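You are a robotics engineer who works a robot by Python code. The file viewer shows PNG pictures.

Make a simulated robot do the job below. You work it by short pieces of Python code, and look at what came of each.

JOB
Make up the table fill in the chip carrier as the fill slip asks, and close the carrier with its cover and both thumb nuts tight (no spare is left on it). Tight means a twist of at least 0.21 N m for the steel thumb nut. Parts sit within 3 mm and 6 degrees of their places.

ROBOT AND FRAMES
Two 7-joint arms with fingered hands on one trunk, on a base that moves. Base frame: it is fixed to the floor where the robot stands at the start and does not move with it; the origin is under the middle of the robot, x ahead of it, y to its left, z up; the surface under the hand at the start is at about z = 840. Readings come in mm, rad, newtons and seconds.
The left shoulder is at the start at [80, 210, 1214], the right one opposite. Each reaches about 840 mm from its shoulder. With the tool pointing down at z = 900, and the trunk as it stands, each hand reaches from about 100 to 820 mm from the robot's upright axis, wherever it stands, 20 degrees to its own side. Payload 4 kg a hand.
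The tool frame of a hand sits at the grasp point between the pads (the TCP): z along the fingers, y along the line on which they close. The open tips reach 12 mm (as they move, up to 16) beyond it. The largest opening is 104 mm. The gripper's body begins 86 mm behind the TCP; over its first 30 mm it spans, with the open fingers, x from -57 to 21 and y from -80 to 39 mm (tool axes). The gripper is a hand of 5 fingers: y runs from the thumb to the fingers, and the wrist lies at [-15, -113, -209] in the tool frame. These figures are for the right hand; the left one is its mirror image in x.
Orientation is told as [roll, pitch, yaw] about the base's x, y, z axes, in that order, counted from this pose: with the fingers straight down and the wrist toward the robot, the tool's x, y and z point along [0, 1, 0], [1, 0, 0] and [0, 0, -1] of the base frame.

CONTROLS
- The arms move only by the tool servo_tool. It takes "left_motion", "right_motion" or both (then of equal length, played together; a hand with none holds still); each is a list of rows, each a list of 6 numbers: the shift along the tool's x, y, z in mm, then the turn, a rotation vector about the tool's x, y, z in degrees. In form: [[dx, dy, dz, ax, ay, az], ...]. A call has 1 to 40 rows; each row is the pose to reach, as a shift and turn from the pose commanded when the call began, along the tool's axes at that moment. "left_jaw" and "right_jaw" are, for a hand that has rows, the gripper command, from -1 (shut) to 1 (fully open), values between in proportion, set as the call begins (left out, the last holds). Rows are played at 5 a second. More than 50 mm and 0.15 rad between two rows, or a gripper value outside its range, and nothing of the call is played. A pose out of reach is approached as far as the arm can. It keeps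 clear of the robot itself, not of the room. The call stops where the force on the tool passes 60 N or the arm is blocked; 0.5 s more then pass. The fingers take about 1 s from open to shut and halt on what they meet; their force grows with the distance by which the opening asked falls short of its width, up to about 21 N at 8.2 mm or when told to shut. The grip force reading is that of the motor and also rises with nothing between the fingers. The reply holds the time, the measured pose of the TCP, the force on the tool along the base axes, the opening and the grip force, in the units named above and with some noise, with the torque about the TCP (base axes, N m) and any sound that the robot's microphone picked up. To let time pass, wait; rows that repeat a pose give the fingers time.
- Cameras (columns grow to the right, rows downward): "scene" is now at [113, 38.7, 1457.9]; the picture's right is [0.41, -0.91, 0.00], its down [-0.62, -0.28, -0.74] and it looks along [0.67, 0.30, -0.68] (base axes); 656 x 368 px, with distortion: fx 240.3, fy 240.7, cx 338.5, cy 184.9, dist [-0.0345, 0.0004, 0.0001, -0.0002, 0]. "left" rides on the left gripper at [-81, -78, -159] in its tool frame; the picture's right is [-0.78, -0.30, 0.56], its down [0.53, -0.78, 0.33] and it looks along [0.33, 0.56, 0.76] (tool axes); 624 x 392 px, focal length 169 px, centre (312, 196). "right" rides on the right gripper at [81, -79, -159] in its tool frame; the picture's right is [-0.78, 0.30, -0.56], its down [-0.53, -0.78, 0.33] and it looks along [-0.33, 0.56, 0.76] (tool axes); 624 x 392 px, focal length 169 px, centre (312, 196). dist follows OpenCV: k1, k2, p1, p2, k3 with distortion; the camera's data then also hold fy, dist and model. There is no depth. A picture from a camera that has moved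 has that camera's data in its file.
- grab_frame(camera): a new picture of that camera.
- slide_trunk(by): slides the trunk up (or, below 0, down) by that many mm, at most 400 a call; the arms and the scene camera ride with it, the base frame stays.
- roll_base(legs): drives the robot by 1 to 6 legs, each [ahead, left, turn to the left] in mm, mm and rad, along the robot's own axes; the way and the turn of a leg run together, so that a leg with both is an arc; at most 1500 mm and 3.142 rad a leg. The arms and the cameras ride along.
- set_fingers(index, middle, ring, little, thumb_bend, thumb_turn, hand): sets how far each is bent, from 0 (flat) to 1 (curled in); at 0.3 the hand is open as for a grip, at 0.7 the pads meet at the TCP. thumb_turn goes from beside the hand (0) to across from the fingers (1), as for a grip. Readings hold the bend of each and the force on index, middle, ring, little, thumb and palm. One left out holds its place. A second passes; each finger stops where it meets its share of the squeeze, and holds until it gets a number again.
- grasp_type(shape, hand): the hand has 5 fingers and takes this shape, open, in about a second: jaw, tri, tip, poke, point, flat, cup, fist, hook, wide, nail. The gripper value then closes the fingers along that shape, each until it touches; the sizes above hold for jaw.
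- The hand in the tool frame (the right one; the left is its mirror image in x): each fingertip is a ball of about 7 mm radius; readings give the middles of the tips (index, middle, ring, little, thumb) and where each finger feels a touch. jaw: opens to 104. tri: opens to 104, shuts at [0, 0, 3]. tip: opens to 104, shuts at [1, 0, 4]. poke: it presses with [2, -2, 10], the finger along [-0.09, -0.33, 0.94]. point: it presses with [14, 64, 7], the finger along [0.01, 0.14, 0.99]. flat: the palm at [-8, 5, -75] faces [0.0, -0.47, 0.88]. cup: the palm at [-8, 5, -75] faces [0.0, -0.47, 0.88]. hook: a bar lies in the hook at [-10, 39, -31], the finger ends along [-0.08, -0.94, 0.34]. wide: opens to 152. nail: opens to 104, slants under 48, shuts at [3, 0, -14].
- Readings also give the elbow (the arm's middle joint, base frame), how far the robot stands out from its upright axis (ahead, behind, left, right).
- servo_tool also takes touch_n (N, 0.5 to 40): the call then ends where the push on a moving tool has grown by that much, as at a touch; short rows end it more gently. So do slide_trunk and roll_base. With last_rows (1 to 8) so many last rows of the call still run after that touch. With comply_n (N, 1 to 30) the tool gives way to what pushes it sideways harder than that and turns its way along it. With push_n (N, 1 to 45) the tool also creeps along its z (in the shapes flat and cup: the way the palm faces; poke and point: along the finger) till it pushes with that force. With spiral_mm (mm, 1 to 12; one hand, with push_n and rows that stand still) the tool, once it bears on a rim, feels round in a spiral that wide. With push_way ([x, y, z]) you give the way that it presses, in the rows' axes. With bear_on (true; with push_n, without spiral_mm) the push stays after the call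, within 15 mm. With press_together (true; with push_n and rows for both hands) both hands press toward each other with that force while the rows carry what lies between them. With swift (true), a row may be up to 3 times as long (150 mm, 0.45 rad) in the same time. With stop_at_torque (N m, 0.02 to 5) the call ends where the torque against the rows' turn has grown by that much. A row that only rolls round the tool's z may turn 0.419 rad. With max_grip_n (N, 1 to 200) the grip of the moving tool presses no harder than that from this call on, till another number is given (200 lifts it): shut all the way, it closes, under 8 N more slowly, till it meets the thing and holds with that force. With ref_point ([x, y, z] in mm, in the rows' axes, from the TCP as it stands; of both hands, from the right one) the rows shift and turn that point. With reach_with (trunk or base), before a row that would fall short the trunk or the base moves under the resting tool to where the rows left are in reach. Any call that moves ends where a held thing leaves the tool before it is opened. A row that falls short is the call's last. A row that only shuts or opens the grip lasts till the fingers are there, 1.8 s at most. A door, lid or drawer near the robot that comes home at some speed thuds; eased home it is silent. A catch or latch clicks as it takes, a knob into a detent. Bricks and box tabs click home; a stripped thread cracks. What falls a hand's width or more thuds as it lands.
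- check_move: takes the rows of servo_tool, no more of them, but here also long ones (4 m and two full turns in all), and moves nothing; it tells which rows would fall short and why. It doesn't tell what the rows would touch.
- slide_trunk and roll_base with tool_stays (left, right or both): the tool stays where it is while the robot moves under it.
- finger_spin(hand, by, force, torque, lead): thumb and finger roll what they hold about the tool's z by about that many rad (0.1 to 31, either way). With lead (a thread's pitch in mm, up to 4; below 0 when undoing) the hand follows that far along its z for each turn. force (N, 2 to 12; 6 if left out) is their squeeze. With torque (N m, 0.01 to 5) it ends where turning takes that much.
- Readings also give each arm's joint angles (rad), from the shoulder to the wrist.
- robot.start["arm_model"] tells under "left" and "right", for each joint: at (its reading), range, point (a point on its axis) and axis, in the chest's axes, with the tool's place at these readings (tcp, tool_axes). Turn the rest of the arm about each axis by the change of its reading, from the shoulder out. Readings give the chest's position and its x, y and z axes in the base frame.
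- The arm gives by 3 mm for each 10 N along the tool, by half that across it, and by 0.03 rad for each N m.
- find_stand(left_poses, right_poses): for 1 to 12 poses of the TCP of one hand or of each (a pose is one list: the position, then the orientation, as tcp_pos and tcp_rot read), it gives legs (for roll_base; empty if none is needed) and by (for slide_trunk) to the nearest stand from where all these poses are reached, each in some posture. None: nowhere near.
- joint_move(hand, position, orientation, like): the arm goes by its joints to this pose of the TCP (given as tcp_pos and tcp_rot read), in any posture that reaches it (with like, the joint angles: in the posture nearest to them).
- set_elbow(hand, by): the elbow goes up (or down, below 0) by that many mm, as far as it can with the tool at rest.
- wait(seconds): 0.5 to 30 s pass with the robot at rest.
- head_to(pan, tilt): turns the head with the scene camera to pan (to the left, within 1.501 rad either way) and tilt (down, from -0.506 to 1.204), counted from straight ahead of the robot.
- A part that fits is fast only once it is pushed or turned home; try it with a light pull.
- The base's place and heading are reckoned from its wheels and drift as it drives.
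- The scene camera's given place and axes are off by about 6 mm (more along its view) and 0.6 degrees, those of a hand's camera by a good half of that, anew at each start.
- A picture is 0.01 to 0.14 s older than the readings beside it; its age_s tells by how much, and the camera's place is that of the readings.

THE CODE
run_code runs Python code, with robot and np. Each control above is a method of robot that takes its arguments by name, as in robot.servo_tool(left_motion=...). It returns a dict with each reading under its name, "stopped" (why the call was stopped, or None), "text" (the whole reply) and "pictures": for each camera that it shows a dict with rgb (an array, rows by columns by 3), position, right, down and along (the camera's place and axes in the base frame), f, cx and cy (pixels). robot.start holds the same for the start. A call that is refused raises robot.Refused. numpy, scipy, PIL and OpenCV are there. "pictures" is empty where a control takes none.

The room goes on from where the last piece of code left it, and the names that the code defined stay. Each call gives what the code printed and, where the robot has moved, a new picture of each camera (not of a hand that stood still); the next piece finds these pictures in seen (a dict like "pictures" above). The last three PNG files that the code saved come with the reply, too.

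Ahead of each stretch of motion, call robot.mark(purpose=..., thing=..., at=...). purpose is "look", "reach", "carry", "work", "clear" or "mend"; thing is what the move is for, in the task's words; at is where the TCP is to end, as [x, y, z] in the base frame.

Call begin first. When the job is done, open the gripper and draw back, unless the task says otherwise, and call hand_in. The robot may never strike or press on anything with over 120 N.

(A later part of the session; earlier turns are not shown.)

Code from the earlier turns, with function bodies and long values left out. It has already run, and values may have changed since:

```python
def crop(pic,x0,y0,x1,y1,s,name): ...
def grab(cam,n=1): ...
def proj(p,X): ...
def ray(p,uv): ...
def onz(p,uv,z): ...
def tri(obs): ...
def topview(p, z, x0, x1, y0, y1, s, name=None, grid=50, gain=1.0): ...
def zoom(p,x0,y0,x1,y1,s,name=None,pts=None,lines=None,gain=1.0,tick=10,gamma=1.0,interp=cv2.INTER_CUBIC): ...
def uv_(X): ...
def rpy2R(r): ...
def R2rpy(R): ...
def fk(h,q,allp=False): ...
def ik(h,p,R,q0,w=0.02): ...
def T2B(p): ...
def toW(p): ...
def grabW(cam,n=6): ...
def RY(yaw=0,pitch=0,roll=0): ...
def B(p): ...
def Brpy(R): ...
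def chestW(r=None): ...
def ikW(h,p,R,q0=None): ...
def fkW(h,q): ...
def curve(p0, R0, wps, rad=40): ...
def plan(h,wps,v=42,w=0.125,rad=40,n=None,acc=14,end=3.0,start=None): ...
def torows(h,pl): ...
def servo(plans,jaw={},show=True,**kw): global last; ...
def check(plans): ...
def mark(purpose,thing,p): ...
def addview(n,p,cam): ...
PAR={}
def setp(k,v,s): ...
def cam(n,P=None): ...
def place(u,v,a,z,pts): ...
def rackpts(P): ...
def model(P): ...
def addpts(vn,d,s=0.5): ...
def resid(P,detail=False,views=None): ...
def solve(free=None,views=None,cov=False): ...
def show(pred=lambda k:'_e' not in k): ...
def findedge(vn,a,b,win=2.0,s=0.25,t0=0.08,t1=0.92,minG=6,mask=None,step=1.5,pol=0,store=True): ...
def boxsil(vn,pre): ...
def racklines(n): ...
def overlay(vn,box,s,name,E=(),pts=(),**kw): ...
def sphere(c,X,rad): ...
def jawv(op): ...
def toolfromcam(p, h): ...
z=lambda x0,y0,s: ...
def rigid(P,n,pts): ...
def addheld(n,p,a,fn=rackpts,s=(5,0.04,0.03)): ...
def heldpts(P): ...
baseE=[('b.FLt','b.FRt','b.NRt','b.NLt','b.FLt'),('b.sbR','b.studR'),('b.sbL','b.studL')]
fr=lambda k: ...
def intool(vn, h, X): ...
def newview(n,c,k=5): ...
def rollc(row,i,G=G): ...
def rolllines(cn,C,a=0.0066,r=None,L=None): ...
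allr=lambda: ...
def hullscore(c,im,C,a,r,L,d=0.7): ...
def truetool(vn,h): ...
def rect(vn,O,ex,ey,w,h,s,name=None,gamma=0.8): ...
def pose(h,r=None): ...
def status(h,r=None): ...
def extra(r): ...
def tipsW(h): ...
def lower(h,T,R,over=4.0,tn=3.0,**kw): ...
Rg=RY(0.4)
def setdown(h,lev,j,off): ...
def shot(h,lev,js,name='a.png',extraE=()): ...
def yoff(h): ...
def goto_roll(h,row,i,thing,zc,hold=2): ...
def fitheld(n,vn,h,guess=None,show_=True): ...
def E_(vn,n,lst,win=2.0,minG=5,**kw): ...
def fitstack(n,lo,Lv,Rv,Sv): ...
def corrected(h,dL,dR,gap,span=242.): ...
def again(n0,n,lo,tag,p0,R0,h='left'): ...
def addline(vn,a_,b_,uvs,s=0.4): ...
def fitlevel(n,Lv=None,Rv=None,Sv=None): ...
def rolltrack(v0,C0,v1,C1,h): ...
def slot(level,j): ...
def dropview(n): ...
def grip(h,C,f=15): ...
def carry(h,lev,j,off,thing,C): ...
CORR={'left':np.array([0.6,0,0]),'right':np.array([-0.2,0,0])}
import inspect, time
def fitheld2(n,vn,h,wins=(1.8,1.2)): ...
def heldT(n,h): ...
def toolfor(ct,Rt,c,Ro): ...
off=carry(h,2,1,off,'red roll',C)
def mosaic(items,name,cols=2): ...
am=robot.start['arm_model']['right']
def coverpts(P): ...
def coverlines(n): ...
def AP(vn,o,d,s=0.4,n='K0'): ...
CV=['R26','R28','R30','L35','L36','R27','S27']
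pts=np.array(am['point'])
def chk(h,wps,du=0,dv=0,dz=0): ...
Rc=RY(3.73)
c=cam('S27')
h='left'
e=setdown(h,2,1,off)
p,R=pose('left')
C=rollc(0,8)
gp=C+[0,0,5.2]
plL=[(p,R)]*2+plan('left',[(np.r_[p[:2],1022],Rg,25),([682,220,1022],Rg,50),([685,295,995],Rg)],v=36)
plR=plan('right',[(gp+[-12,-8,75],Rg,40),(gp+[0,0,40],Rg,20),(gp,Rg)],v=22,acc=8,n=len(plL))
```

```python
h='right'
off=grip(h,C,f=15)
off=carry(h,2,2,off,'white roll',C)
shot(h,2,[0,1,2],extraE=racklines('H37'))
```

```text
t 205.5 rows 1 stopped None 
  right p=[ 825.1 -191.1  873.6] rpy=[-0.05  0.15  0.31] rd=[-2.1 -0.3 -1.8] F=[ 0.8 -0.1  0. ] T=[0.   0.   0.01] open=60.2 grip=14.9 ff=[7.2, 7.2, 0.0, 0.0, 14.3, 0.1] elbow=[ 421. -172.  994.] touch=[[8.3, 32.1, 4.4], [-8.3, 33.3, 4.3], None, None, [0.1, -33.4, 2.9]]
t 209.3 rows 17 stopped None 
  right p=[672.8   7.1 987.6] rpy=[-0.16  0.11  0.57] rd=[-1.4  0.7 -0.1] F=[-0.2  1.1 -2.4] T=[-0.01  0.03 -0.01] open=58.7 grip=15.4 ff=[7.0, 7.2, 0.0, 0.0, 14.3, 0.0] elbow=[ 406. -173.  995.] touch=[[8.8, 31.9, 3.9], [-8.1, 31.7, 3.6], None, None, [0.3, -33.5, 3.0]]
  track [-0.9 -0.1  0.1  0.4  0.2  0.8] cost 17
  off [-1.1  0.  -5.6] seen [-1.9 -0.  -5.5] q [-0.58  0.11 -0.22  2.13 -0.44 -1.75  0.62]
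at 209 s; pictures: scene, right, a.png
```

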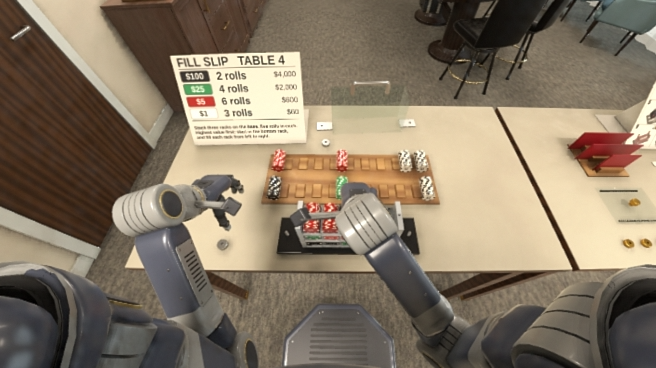

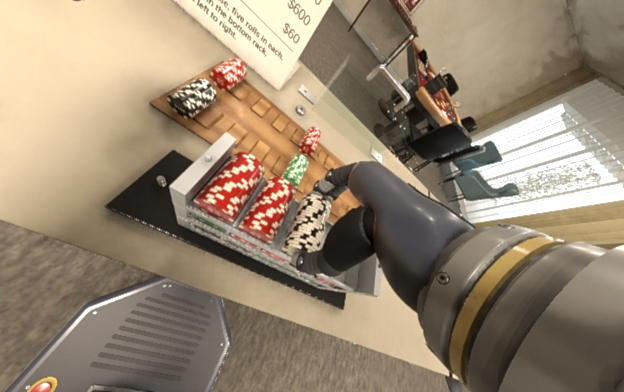

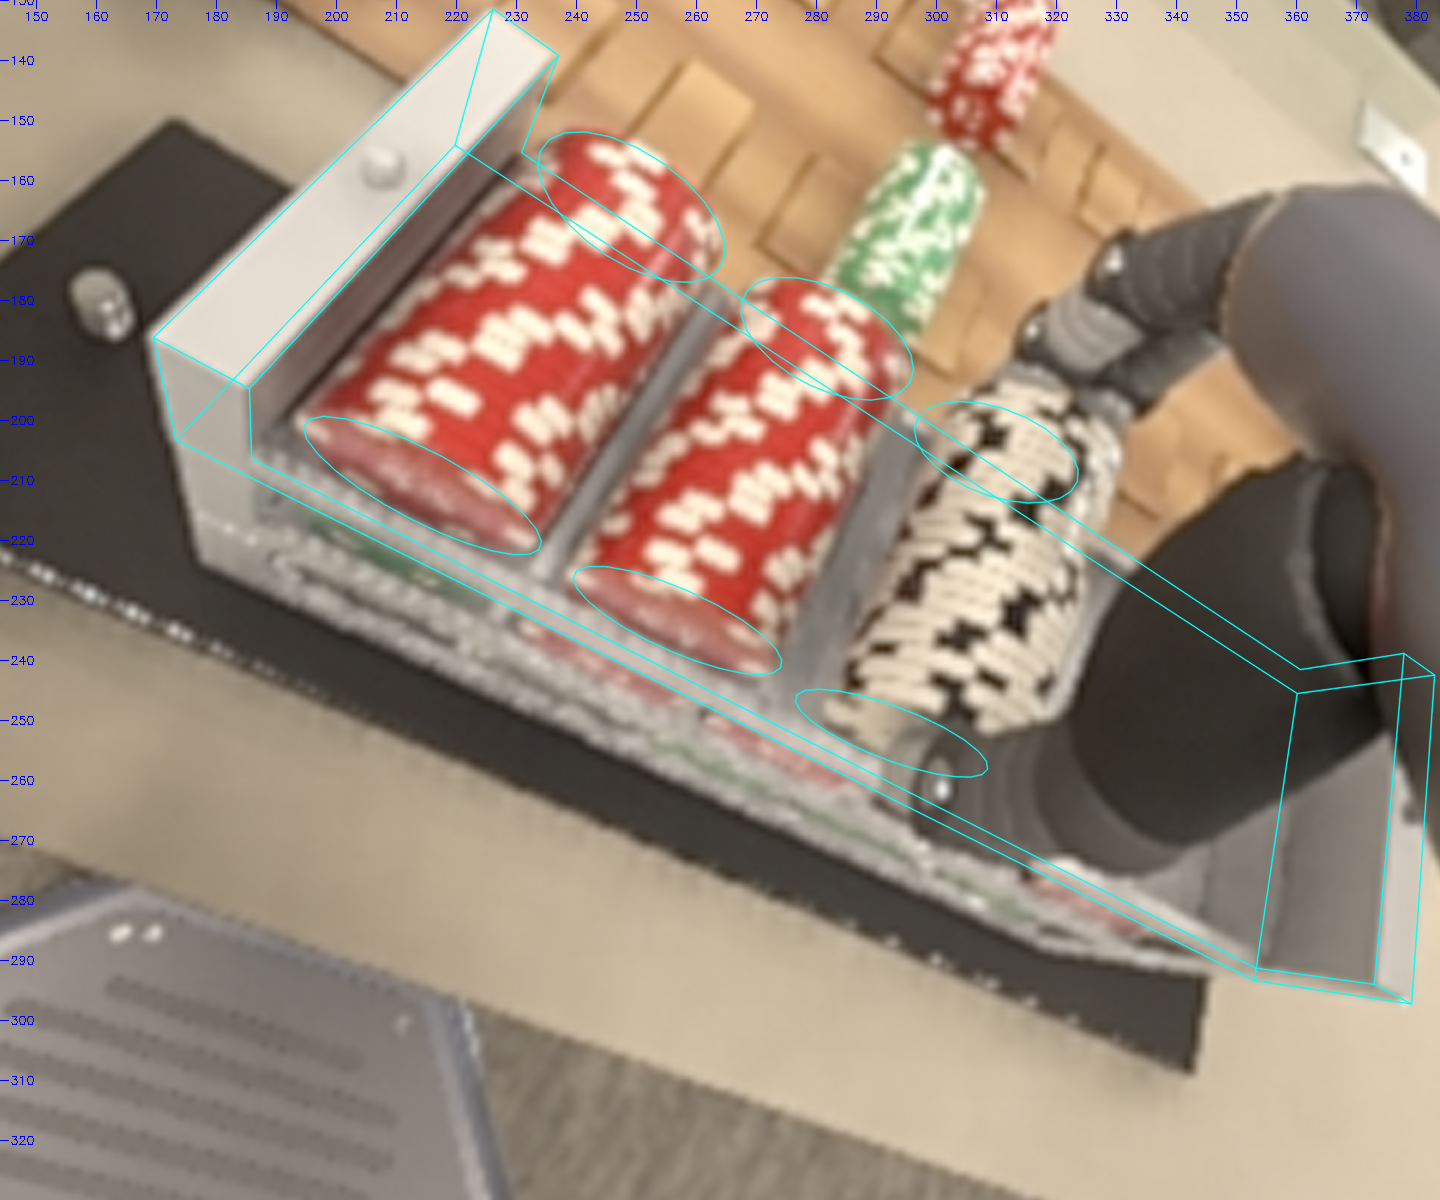

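```python
CORR['right']=np.array([-0.4,0,0])
e=setdown(h,2,2,off)
assert -3<e[2]<4.5 and np.abs(e[:2]).max()<2.5
C=goto_roll(h,0,9,'white roll',1020)
off=grip(h,C,f=15)
off=carry(h,2,3,off,'white roll',C)
shot(h,2,[1,2,3],extraE=racklines('H37'))
```

```text
t 211.5 rows 8 stopped stopped in row 8 (right hand): the force on the tool changed by as much as was asked; the commanded pose now lies on the row's line, as far along as the tool got 
  right p=[675.    7.5 970.4] rpy=[ 0.25 -0.2   0.43] rd=[-1.8  0.8  1.4] F=[-0.  -0.2 -1.5] T=[-0.01  0.02  0.01] open=58.7 grip=14.9 ff=[6.9, 7.0, 0.0, 0.0, 13.9, 0.0] elbow=[ 394. -179.  997.] touch=[[8.6, 32.7, 4.6], [-8.9, 31.9, 4.0], None, None, [1.4, -33.8, 3.2]]
  roll err [ 0.7  0.2 -1.8]
t 216.0 rows 16 stopped None 
  right p=[ 827.9 -246.4  874.9] rpy=[-0.09  0.13  0.34] rd=[-2.6 -0.2 -1.5] F=[ 0.  -0.4  0. ] T=[ 0.    0.02 -0.01] open=83.0 grip=0.0 ff=[0.1, 0.0, 0.1, 0.1, 0.0, 0.0] elbow=[ 435. -177. 1000.] touch=None
t 217.3 rows 1 stopped None 
  right p=[ 827.8 -246.4  875.1] rpy=[-0.09  0.12  0.34] rd=[-2.6 -0.3 -1.6] F=[ 0.6 -0.  -0.1] T=[-0.02  0.    0.03] open=61.8 grip=14.9 ff=[4.8, 4.2, 0.0, 0.0, 8.8, 0.0] elbow=[ 435. -177. 1000.] touch=[[10.0, 32.4, 4.6], [-8.4, 31.7, 4.3], None, None, [-0.1, -34.2, 3.1]]
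t 221.2 rows 17 stopped None 
  right p=[671.1 -38.3 988.6] rpy=[-0.05  0.15  0.38] rd=[-3.1  1.  -0.4] F=[-0.4  0.4 -1.8] T=[-0.01 -0.03 -0.02] open=59.2 grip=15.2 ff=[7.6, 6.8, 0.1, 0.0, 14.2, 0.0] elbow=[ 378. -191.  994.] touch=[[8.4, 31.4, 3.3], [-9.1, 32.4, 4.2], None, None, [-0.4, -32.8, 2.5]]
  track [-1.7  0.3 -0.2  0.7 -0.1  0.6] cost 18
  off [-0.8  1.3 -7.1] seen [-2.5  1.5 -7.2] q [-0.47  0.01 -0.18  2.24 -0.37 -1.7   0.49]
at 221 s; pictures: scene, right, a.png
```

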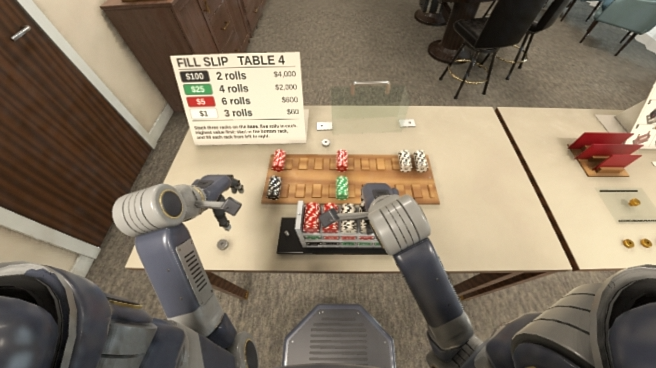

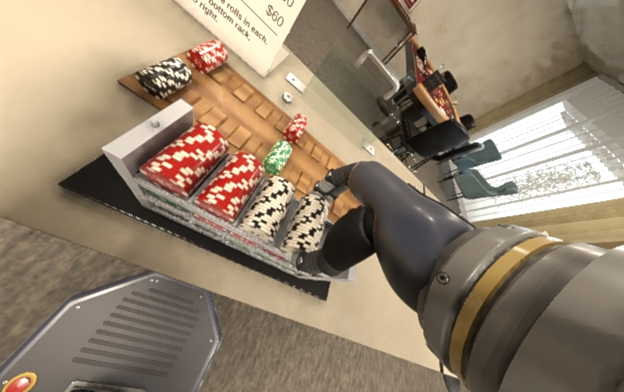

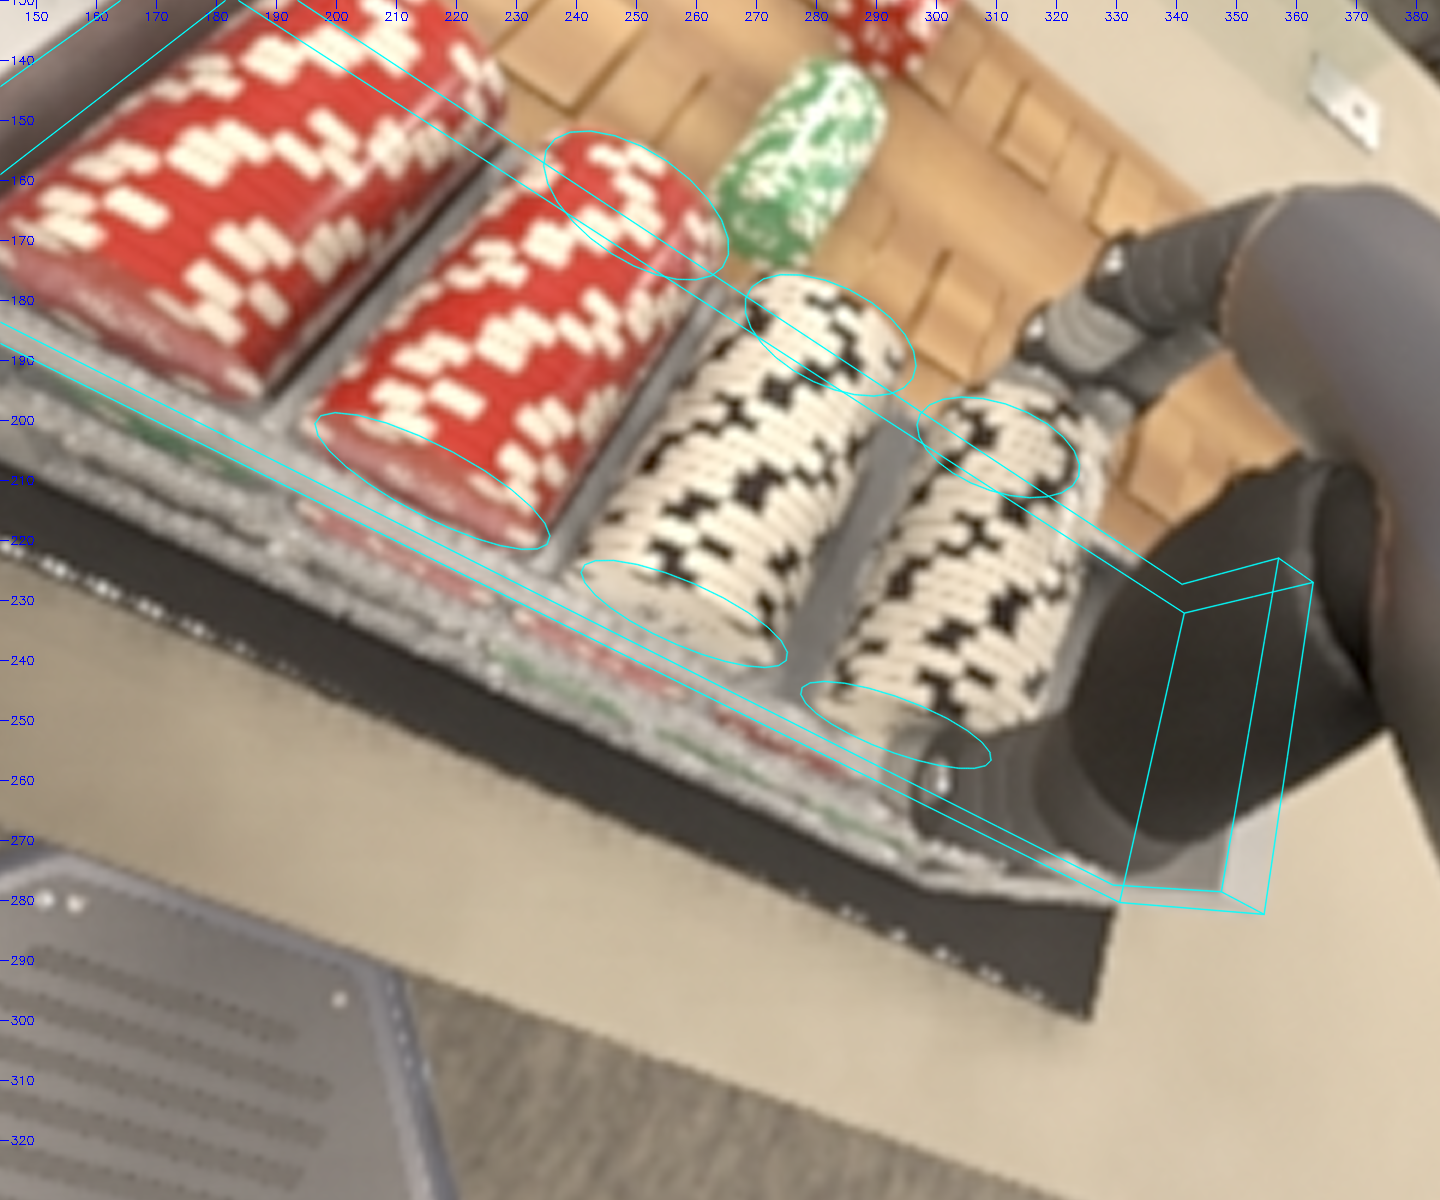

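```python
e=setdown(h,2,3,off)
assert -3<e[2]<4.5 and np.abs(e[:2]).max()<2.5
C=goto_roll(h,1,8,'white roll',1020)
newview('R40','right',3)
off=grip(h,C,f=15)
off=carry(h,2,4,off,'white roll',C)
shot(h,2,[2,3,4],extraE=racklines('H37'))
```

```text
t 223.3 rows 8 stopped stopped in row 8 (right hand): the force on the tool changed by as much as was asked; the commanded pose now lies on the row's line, as far along as the tool got 
  right p=[674.4 -42.1 973.8] rpy=[-0.23 -0.24  0.91] rd=[-0.4  1.8 -1.6] F=[ 0.   1.3 -0.1] T=[ 0.01  0.04 -0.05] open=59.0 grip=15.0 ff=[7.8, 6.8, 0.0, 0.0, 14.4, 0.0] elbow=[ 366. -194.  999.] touch=[[9.1, 33.0, 4.0], [-9.4, 32.5, 3.8], None, None, [1.2, -33.7, 3.4]]
  roll err [-0.3 -1.9 -0.2]
t 228.3 rows 16 stopped None 
  right p=[ 935.7 -191.3  872.6] rpy=[ 0.28 -0.01  0.28] rd=[-1.6  1.9 -0.5] F=[0.2 0.  0.2] T=[-0.   -0.02 -0.01] open=84.3 grip=0.1 ff=[0.0, 0.0, 0.0, 0.0, 0.0, 0.0] elbow=[ 527. -174. 1025.] touch=None
t 230.0 rows 1 stopped None 
  right p=[ 935.6 -191.1  872.5] rpy=[ 0.28 -0.02  0.31] rd=[-1.5  1.8 -0.4] F=[0.7 0.9 0. ] T=[-0.02  0.01 -0.02] open=60.2 grip=15.6 ff=[7.6, 7.2, 0.1, 0.0, 14.7, 0.0] elbow=[ 525. -175. 1027.] touch=[[7.4, 32.7, 3.9], [-8.7, 33.3, 4.2], None, None, [1.1, -32.9, 4.2]]
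t 233.6 rows 16 stopped None 
  right p=[676.4 -82.3 986.7] rpy=[-0.19  0.    0.27] rd=[-2.1  0.5 -1. ] F=[-0.2 -0.6 -2.5] T=[0.   0.01 0.  ] open=59.8 grip=14.9 ff=[7.6, 7.0, 0.1, 0.0, 14.8, 0.0] elbow=[ 358. -192.  997.] touch=[[7.5, 32.5, 4.3], [-9.1, 32.7, 4.1], None, None, [0.3, -32.6, 3.2]]
  track [ 0.3 -0.5 -1.4  0.5 -0.3  0.2] cost 24
  off [-0.3  0.8 -4.5] seen [ 0.   0.3 -6. ] q [-0.33 -0.07 -0.11  2.3  -0.27 -1.62  0.34]
at 234 s; pictures: scene, right, a.png
```

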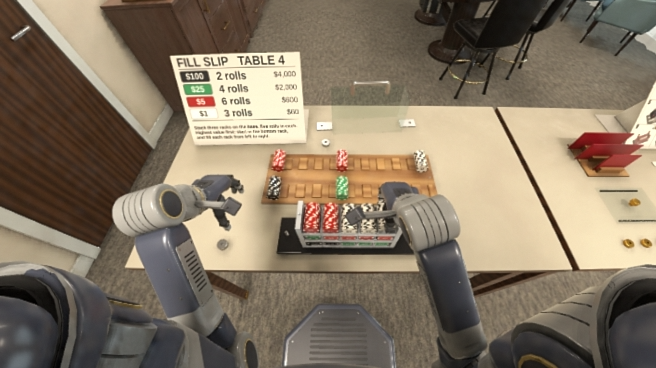

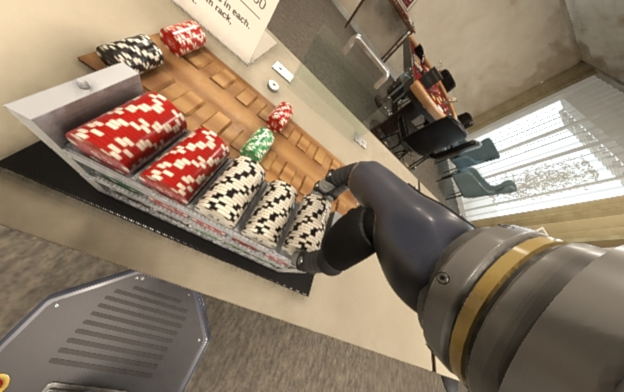

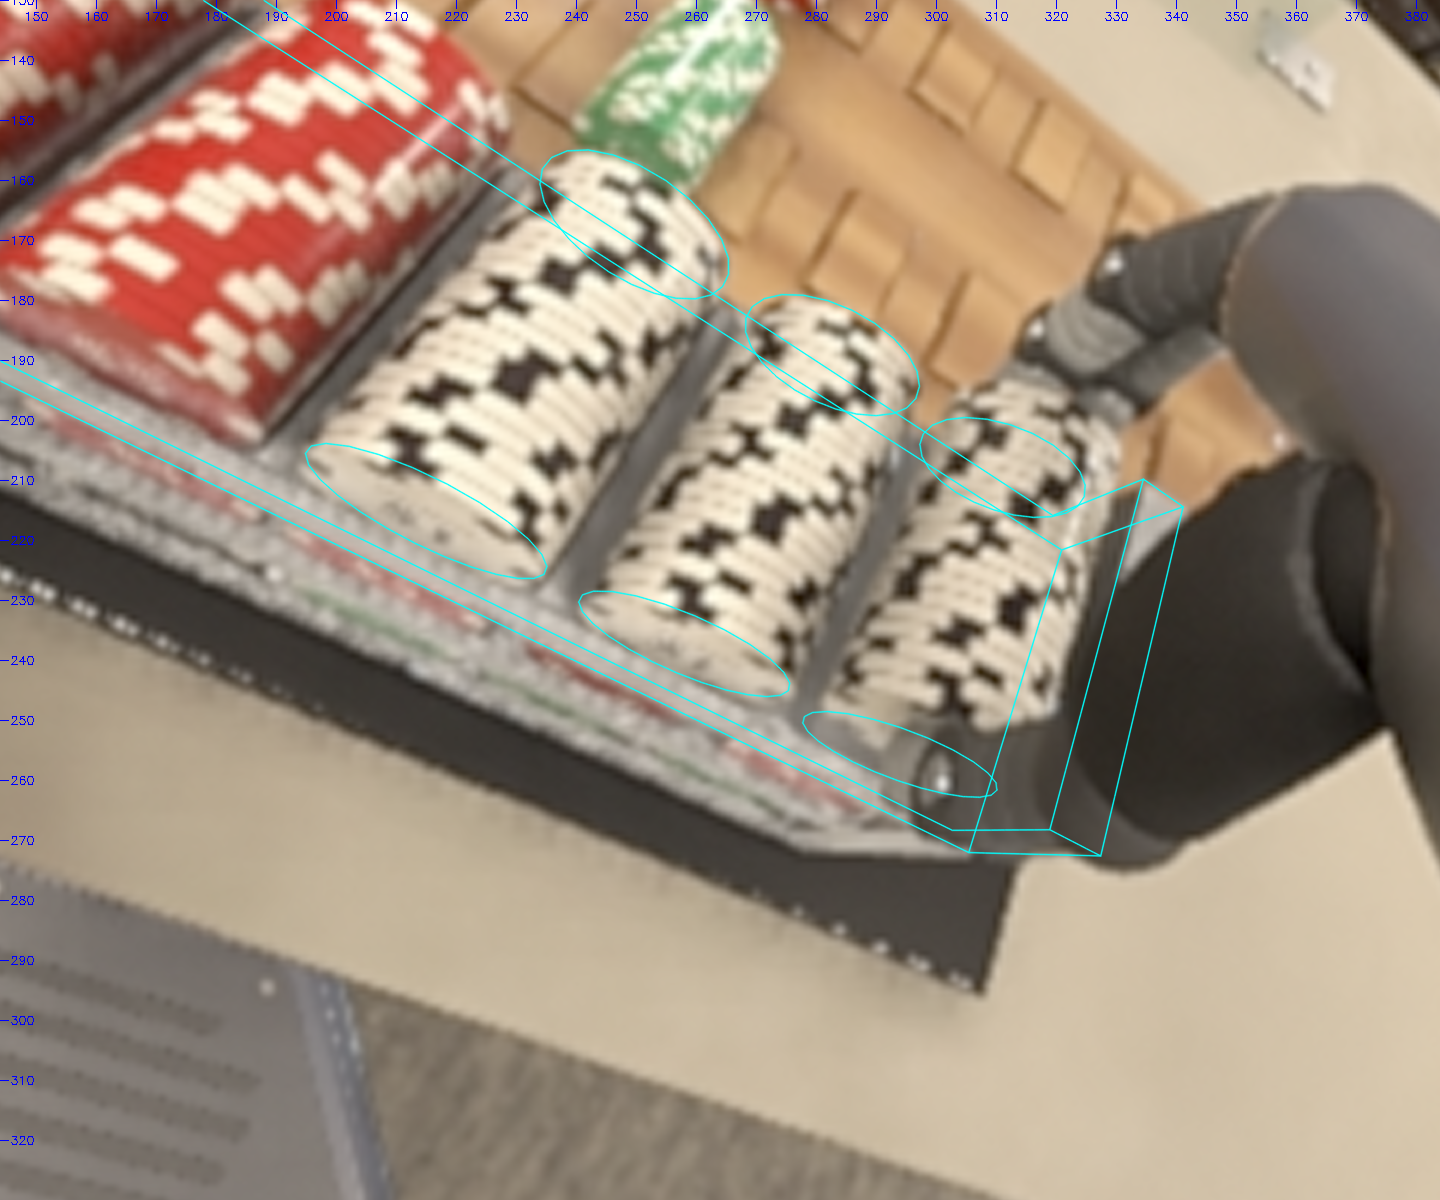

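```python
e=setdown(h,2,4,off)
assert -3<e[2]<4.5 and np.abs(e[:2]).max()<2.5
p,R=pose(h);Rc=RY(3.73)
mark('reach','cover',[1132.3,-67.9,1025])
pl=[(p,R)]*2+plan(h,[(np.r_[p[:2],1030],Rg,25),([790,-80,1062],Rg,60),([1000,-69,1078],Rc)],v=42)
r=servo({h:pl},jaw={h:jawv(82)})
newview('S41','scene',4);newview('L41','left',4);newview('R41','right',4)
overlay('S41',(265,180,435,265),9,'c.png',[l for j in range(5) for l in rolllines(None,slot(2,j),0.009)],gamma=0.8)
overlay('L41',(370,20,624,280),5,'a.png',racklines('H37')+baseE,gamma=0.8)
```

```text
t 235.7 rows 8 stopped stopped in row 8 (right hand): the force on the tool changed by as much as was asked; the commanded pose now lies on the row's line, as far along as the tool got 
  right p=[673.6 -84.9 972.3] rpy=[ 0.25 -0.04  0.72] rd=[-2.2  1.5 -0.7] F=[ 0.6 -1.  -1.3] T=[ 0.04 -0.04 -0.04] open=58.8 grip=14.9 ff=[7.7, 7.4, 0.0, 0.1, 14.2, 0.0] elbow=[ 334. -199. 1001.] touch=[[9.1, 32.7, 4.5], [-9.2, 32.4, 3.8], None, None, [-0.1, -32.7, 2.8]]
  roll err [ 0.2  0.  -0.4]
t 240.2 rows 15 stopped None 
  right p=[ 998.5  -68.5 1078.3] rpy=[-0.19  0.07  3.53] rd=[-1.7  1.2 -1.9] F=[-0.3 -0.1  0.7] T=[ 0.03 -0.01  0.02] open=82.2 grip=0.1 ff=[0.0, 0.0, 0.0, 0.0, 0.0, 0.0] elbow=[ 632. -134. 1119.] touch=None
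at 240 s; pictures: scene, right, c.png, a.png
```

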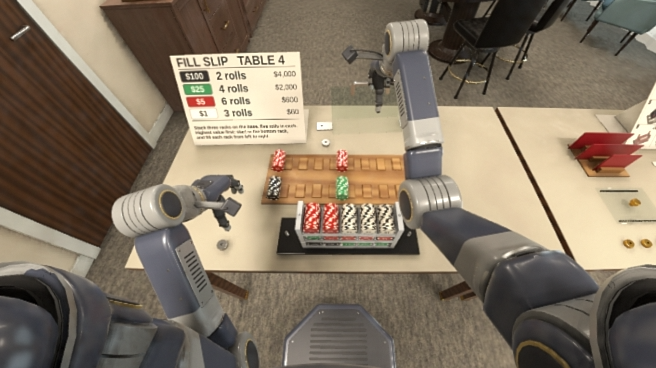

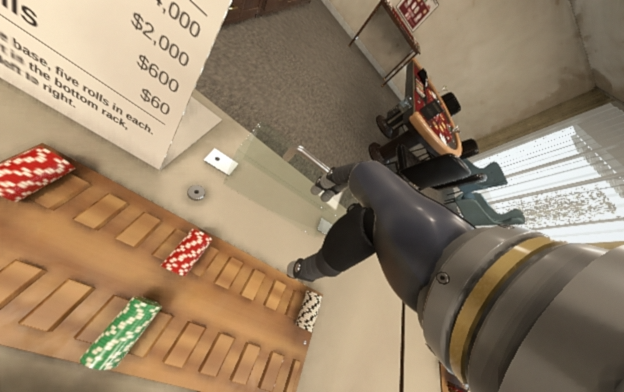

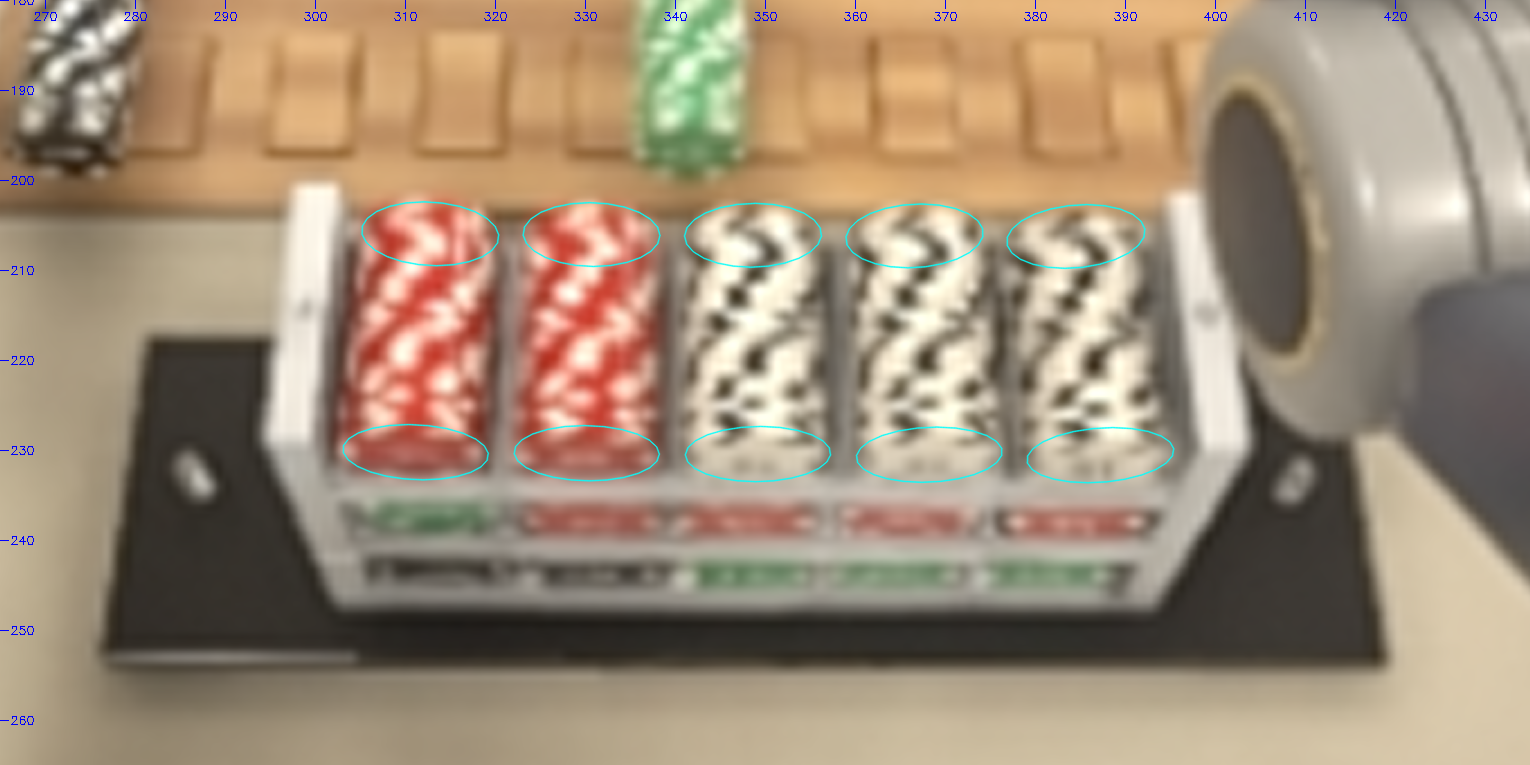

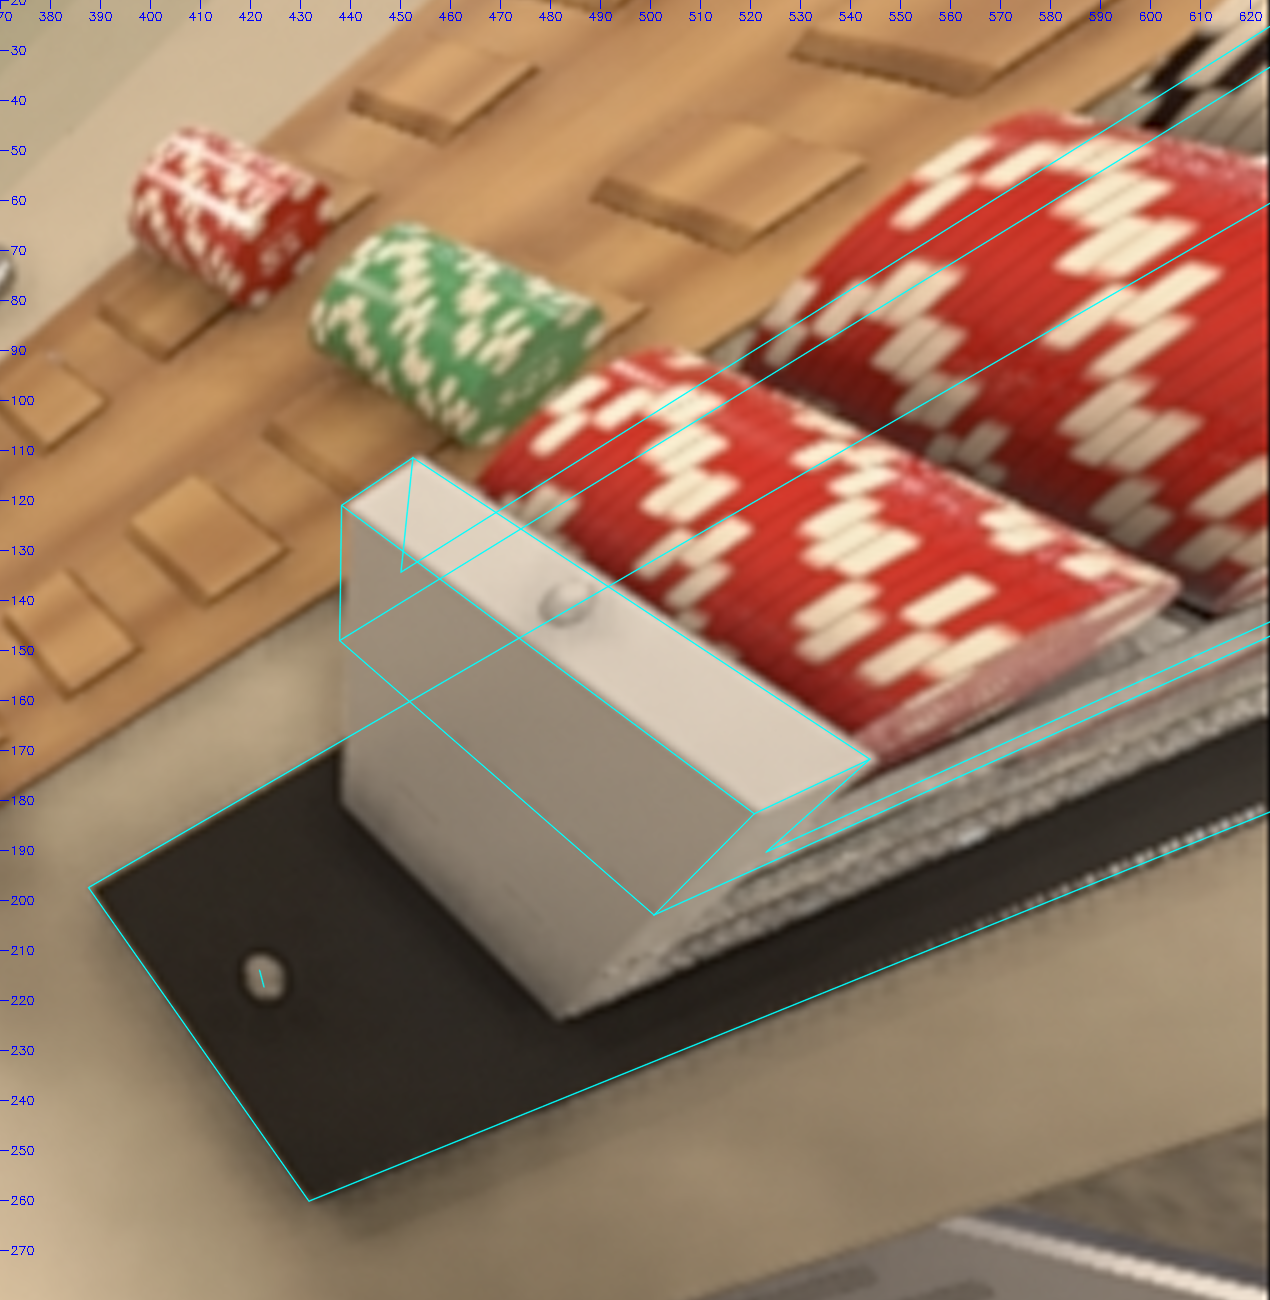

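```python
mark('reach','cover',[1132.3,-67.9,1025])
r=robot.roll_base(legs=[[65,0,0]]);last=r
print(r['clock'],r['stopped'],r['robot x, y, heading'],r['chest position']);print(status('right'));print(status('left'))
newview('S42','scene',4);newview('L42','left',4);newview('R42','right',4)
overlay('S42',(255,75,455,300),6,'c.png',racklines('H37')+baseE+coverlines('K0'),['n2'],gamma=0.8)
overlay('L42',(370,60,624,340),4.5,'a.png',racklines('H37')+baseE,gamma=0.8)
overlay('R42',(130,90,400,290),5.5,'b.png',coverlines('K0'),['n2','K0.holeL'],gamma=0.9)
```

```text
241.8 None [359.6, 120.4, 0.247] [359.7, 121.9, 1294.1]
right p=[1062.3  -68.8 1077.1] rpy=[-0.17  0.16  3.47] rd=[-0.8  0.1 -0.7] F=[-0.   0.2  0.9] T=[-0.04 -0.01  0.01] open=82.2 grip=0.0 ff=[0.0, 0.0, 0.1, 0.0, 0.1, 0.0] elbow=[ 700. -136. 1121.] touch=None
left p=[749.9 293.9 993.3] rpy=[-0.01 -0.16  0.24] rd=[-0.2 -0.1 -0.7] F=[-0.1  0.   0.1] T=[0.   0.   0.02] open=84.5 grip=0.1 ff=[0.0, 0.0, 0.0, 0.0, 0.0, 0.0] elbow=[434. 223. 997.] touch=None
at 242 s; pictures: scene, right, left, c.png, a.png, b.png
```

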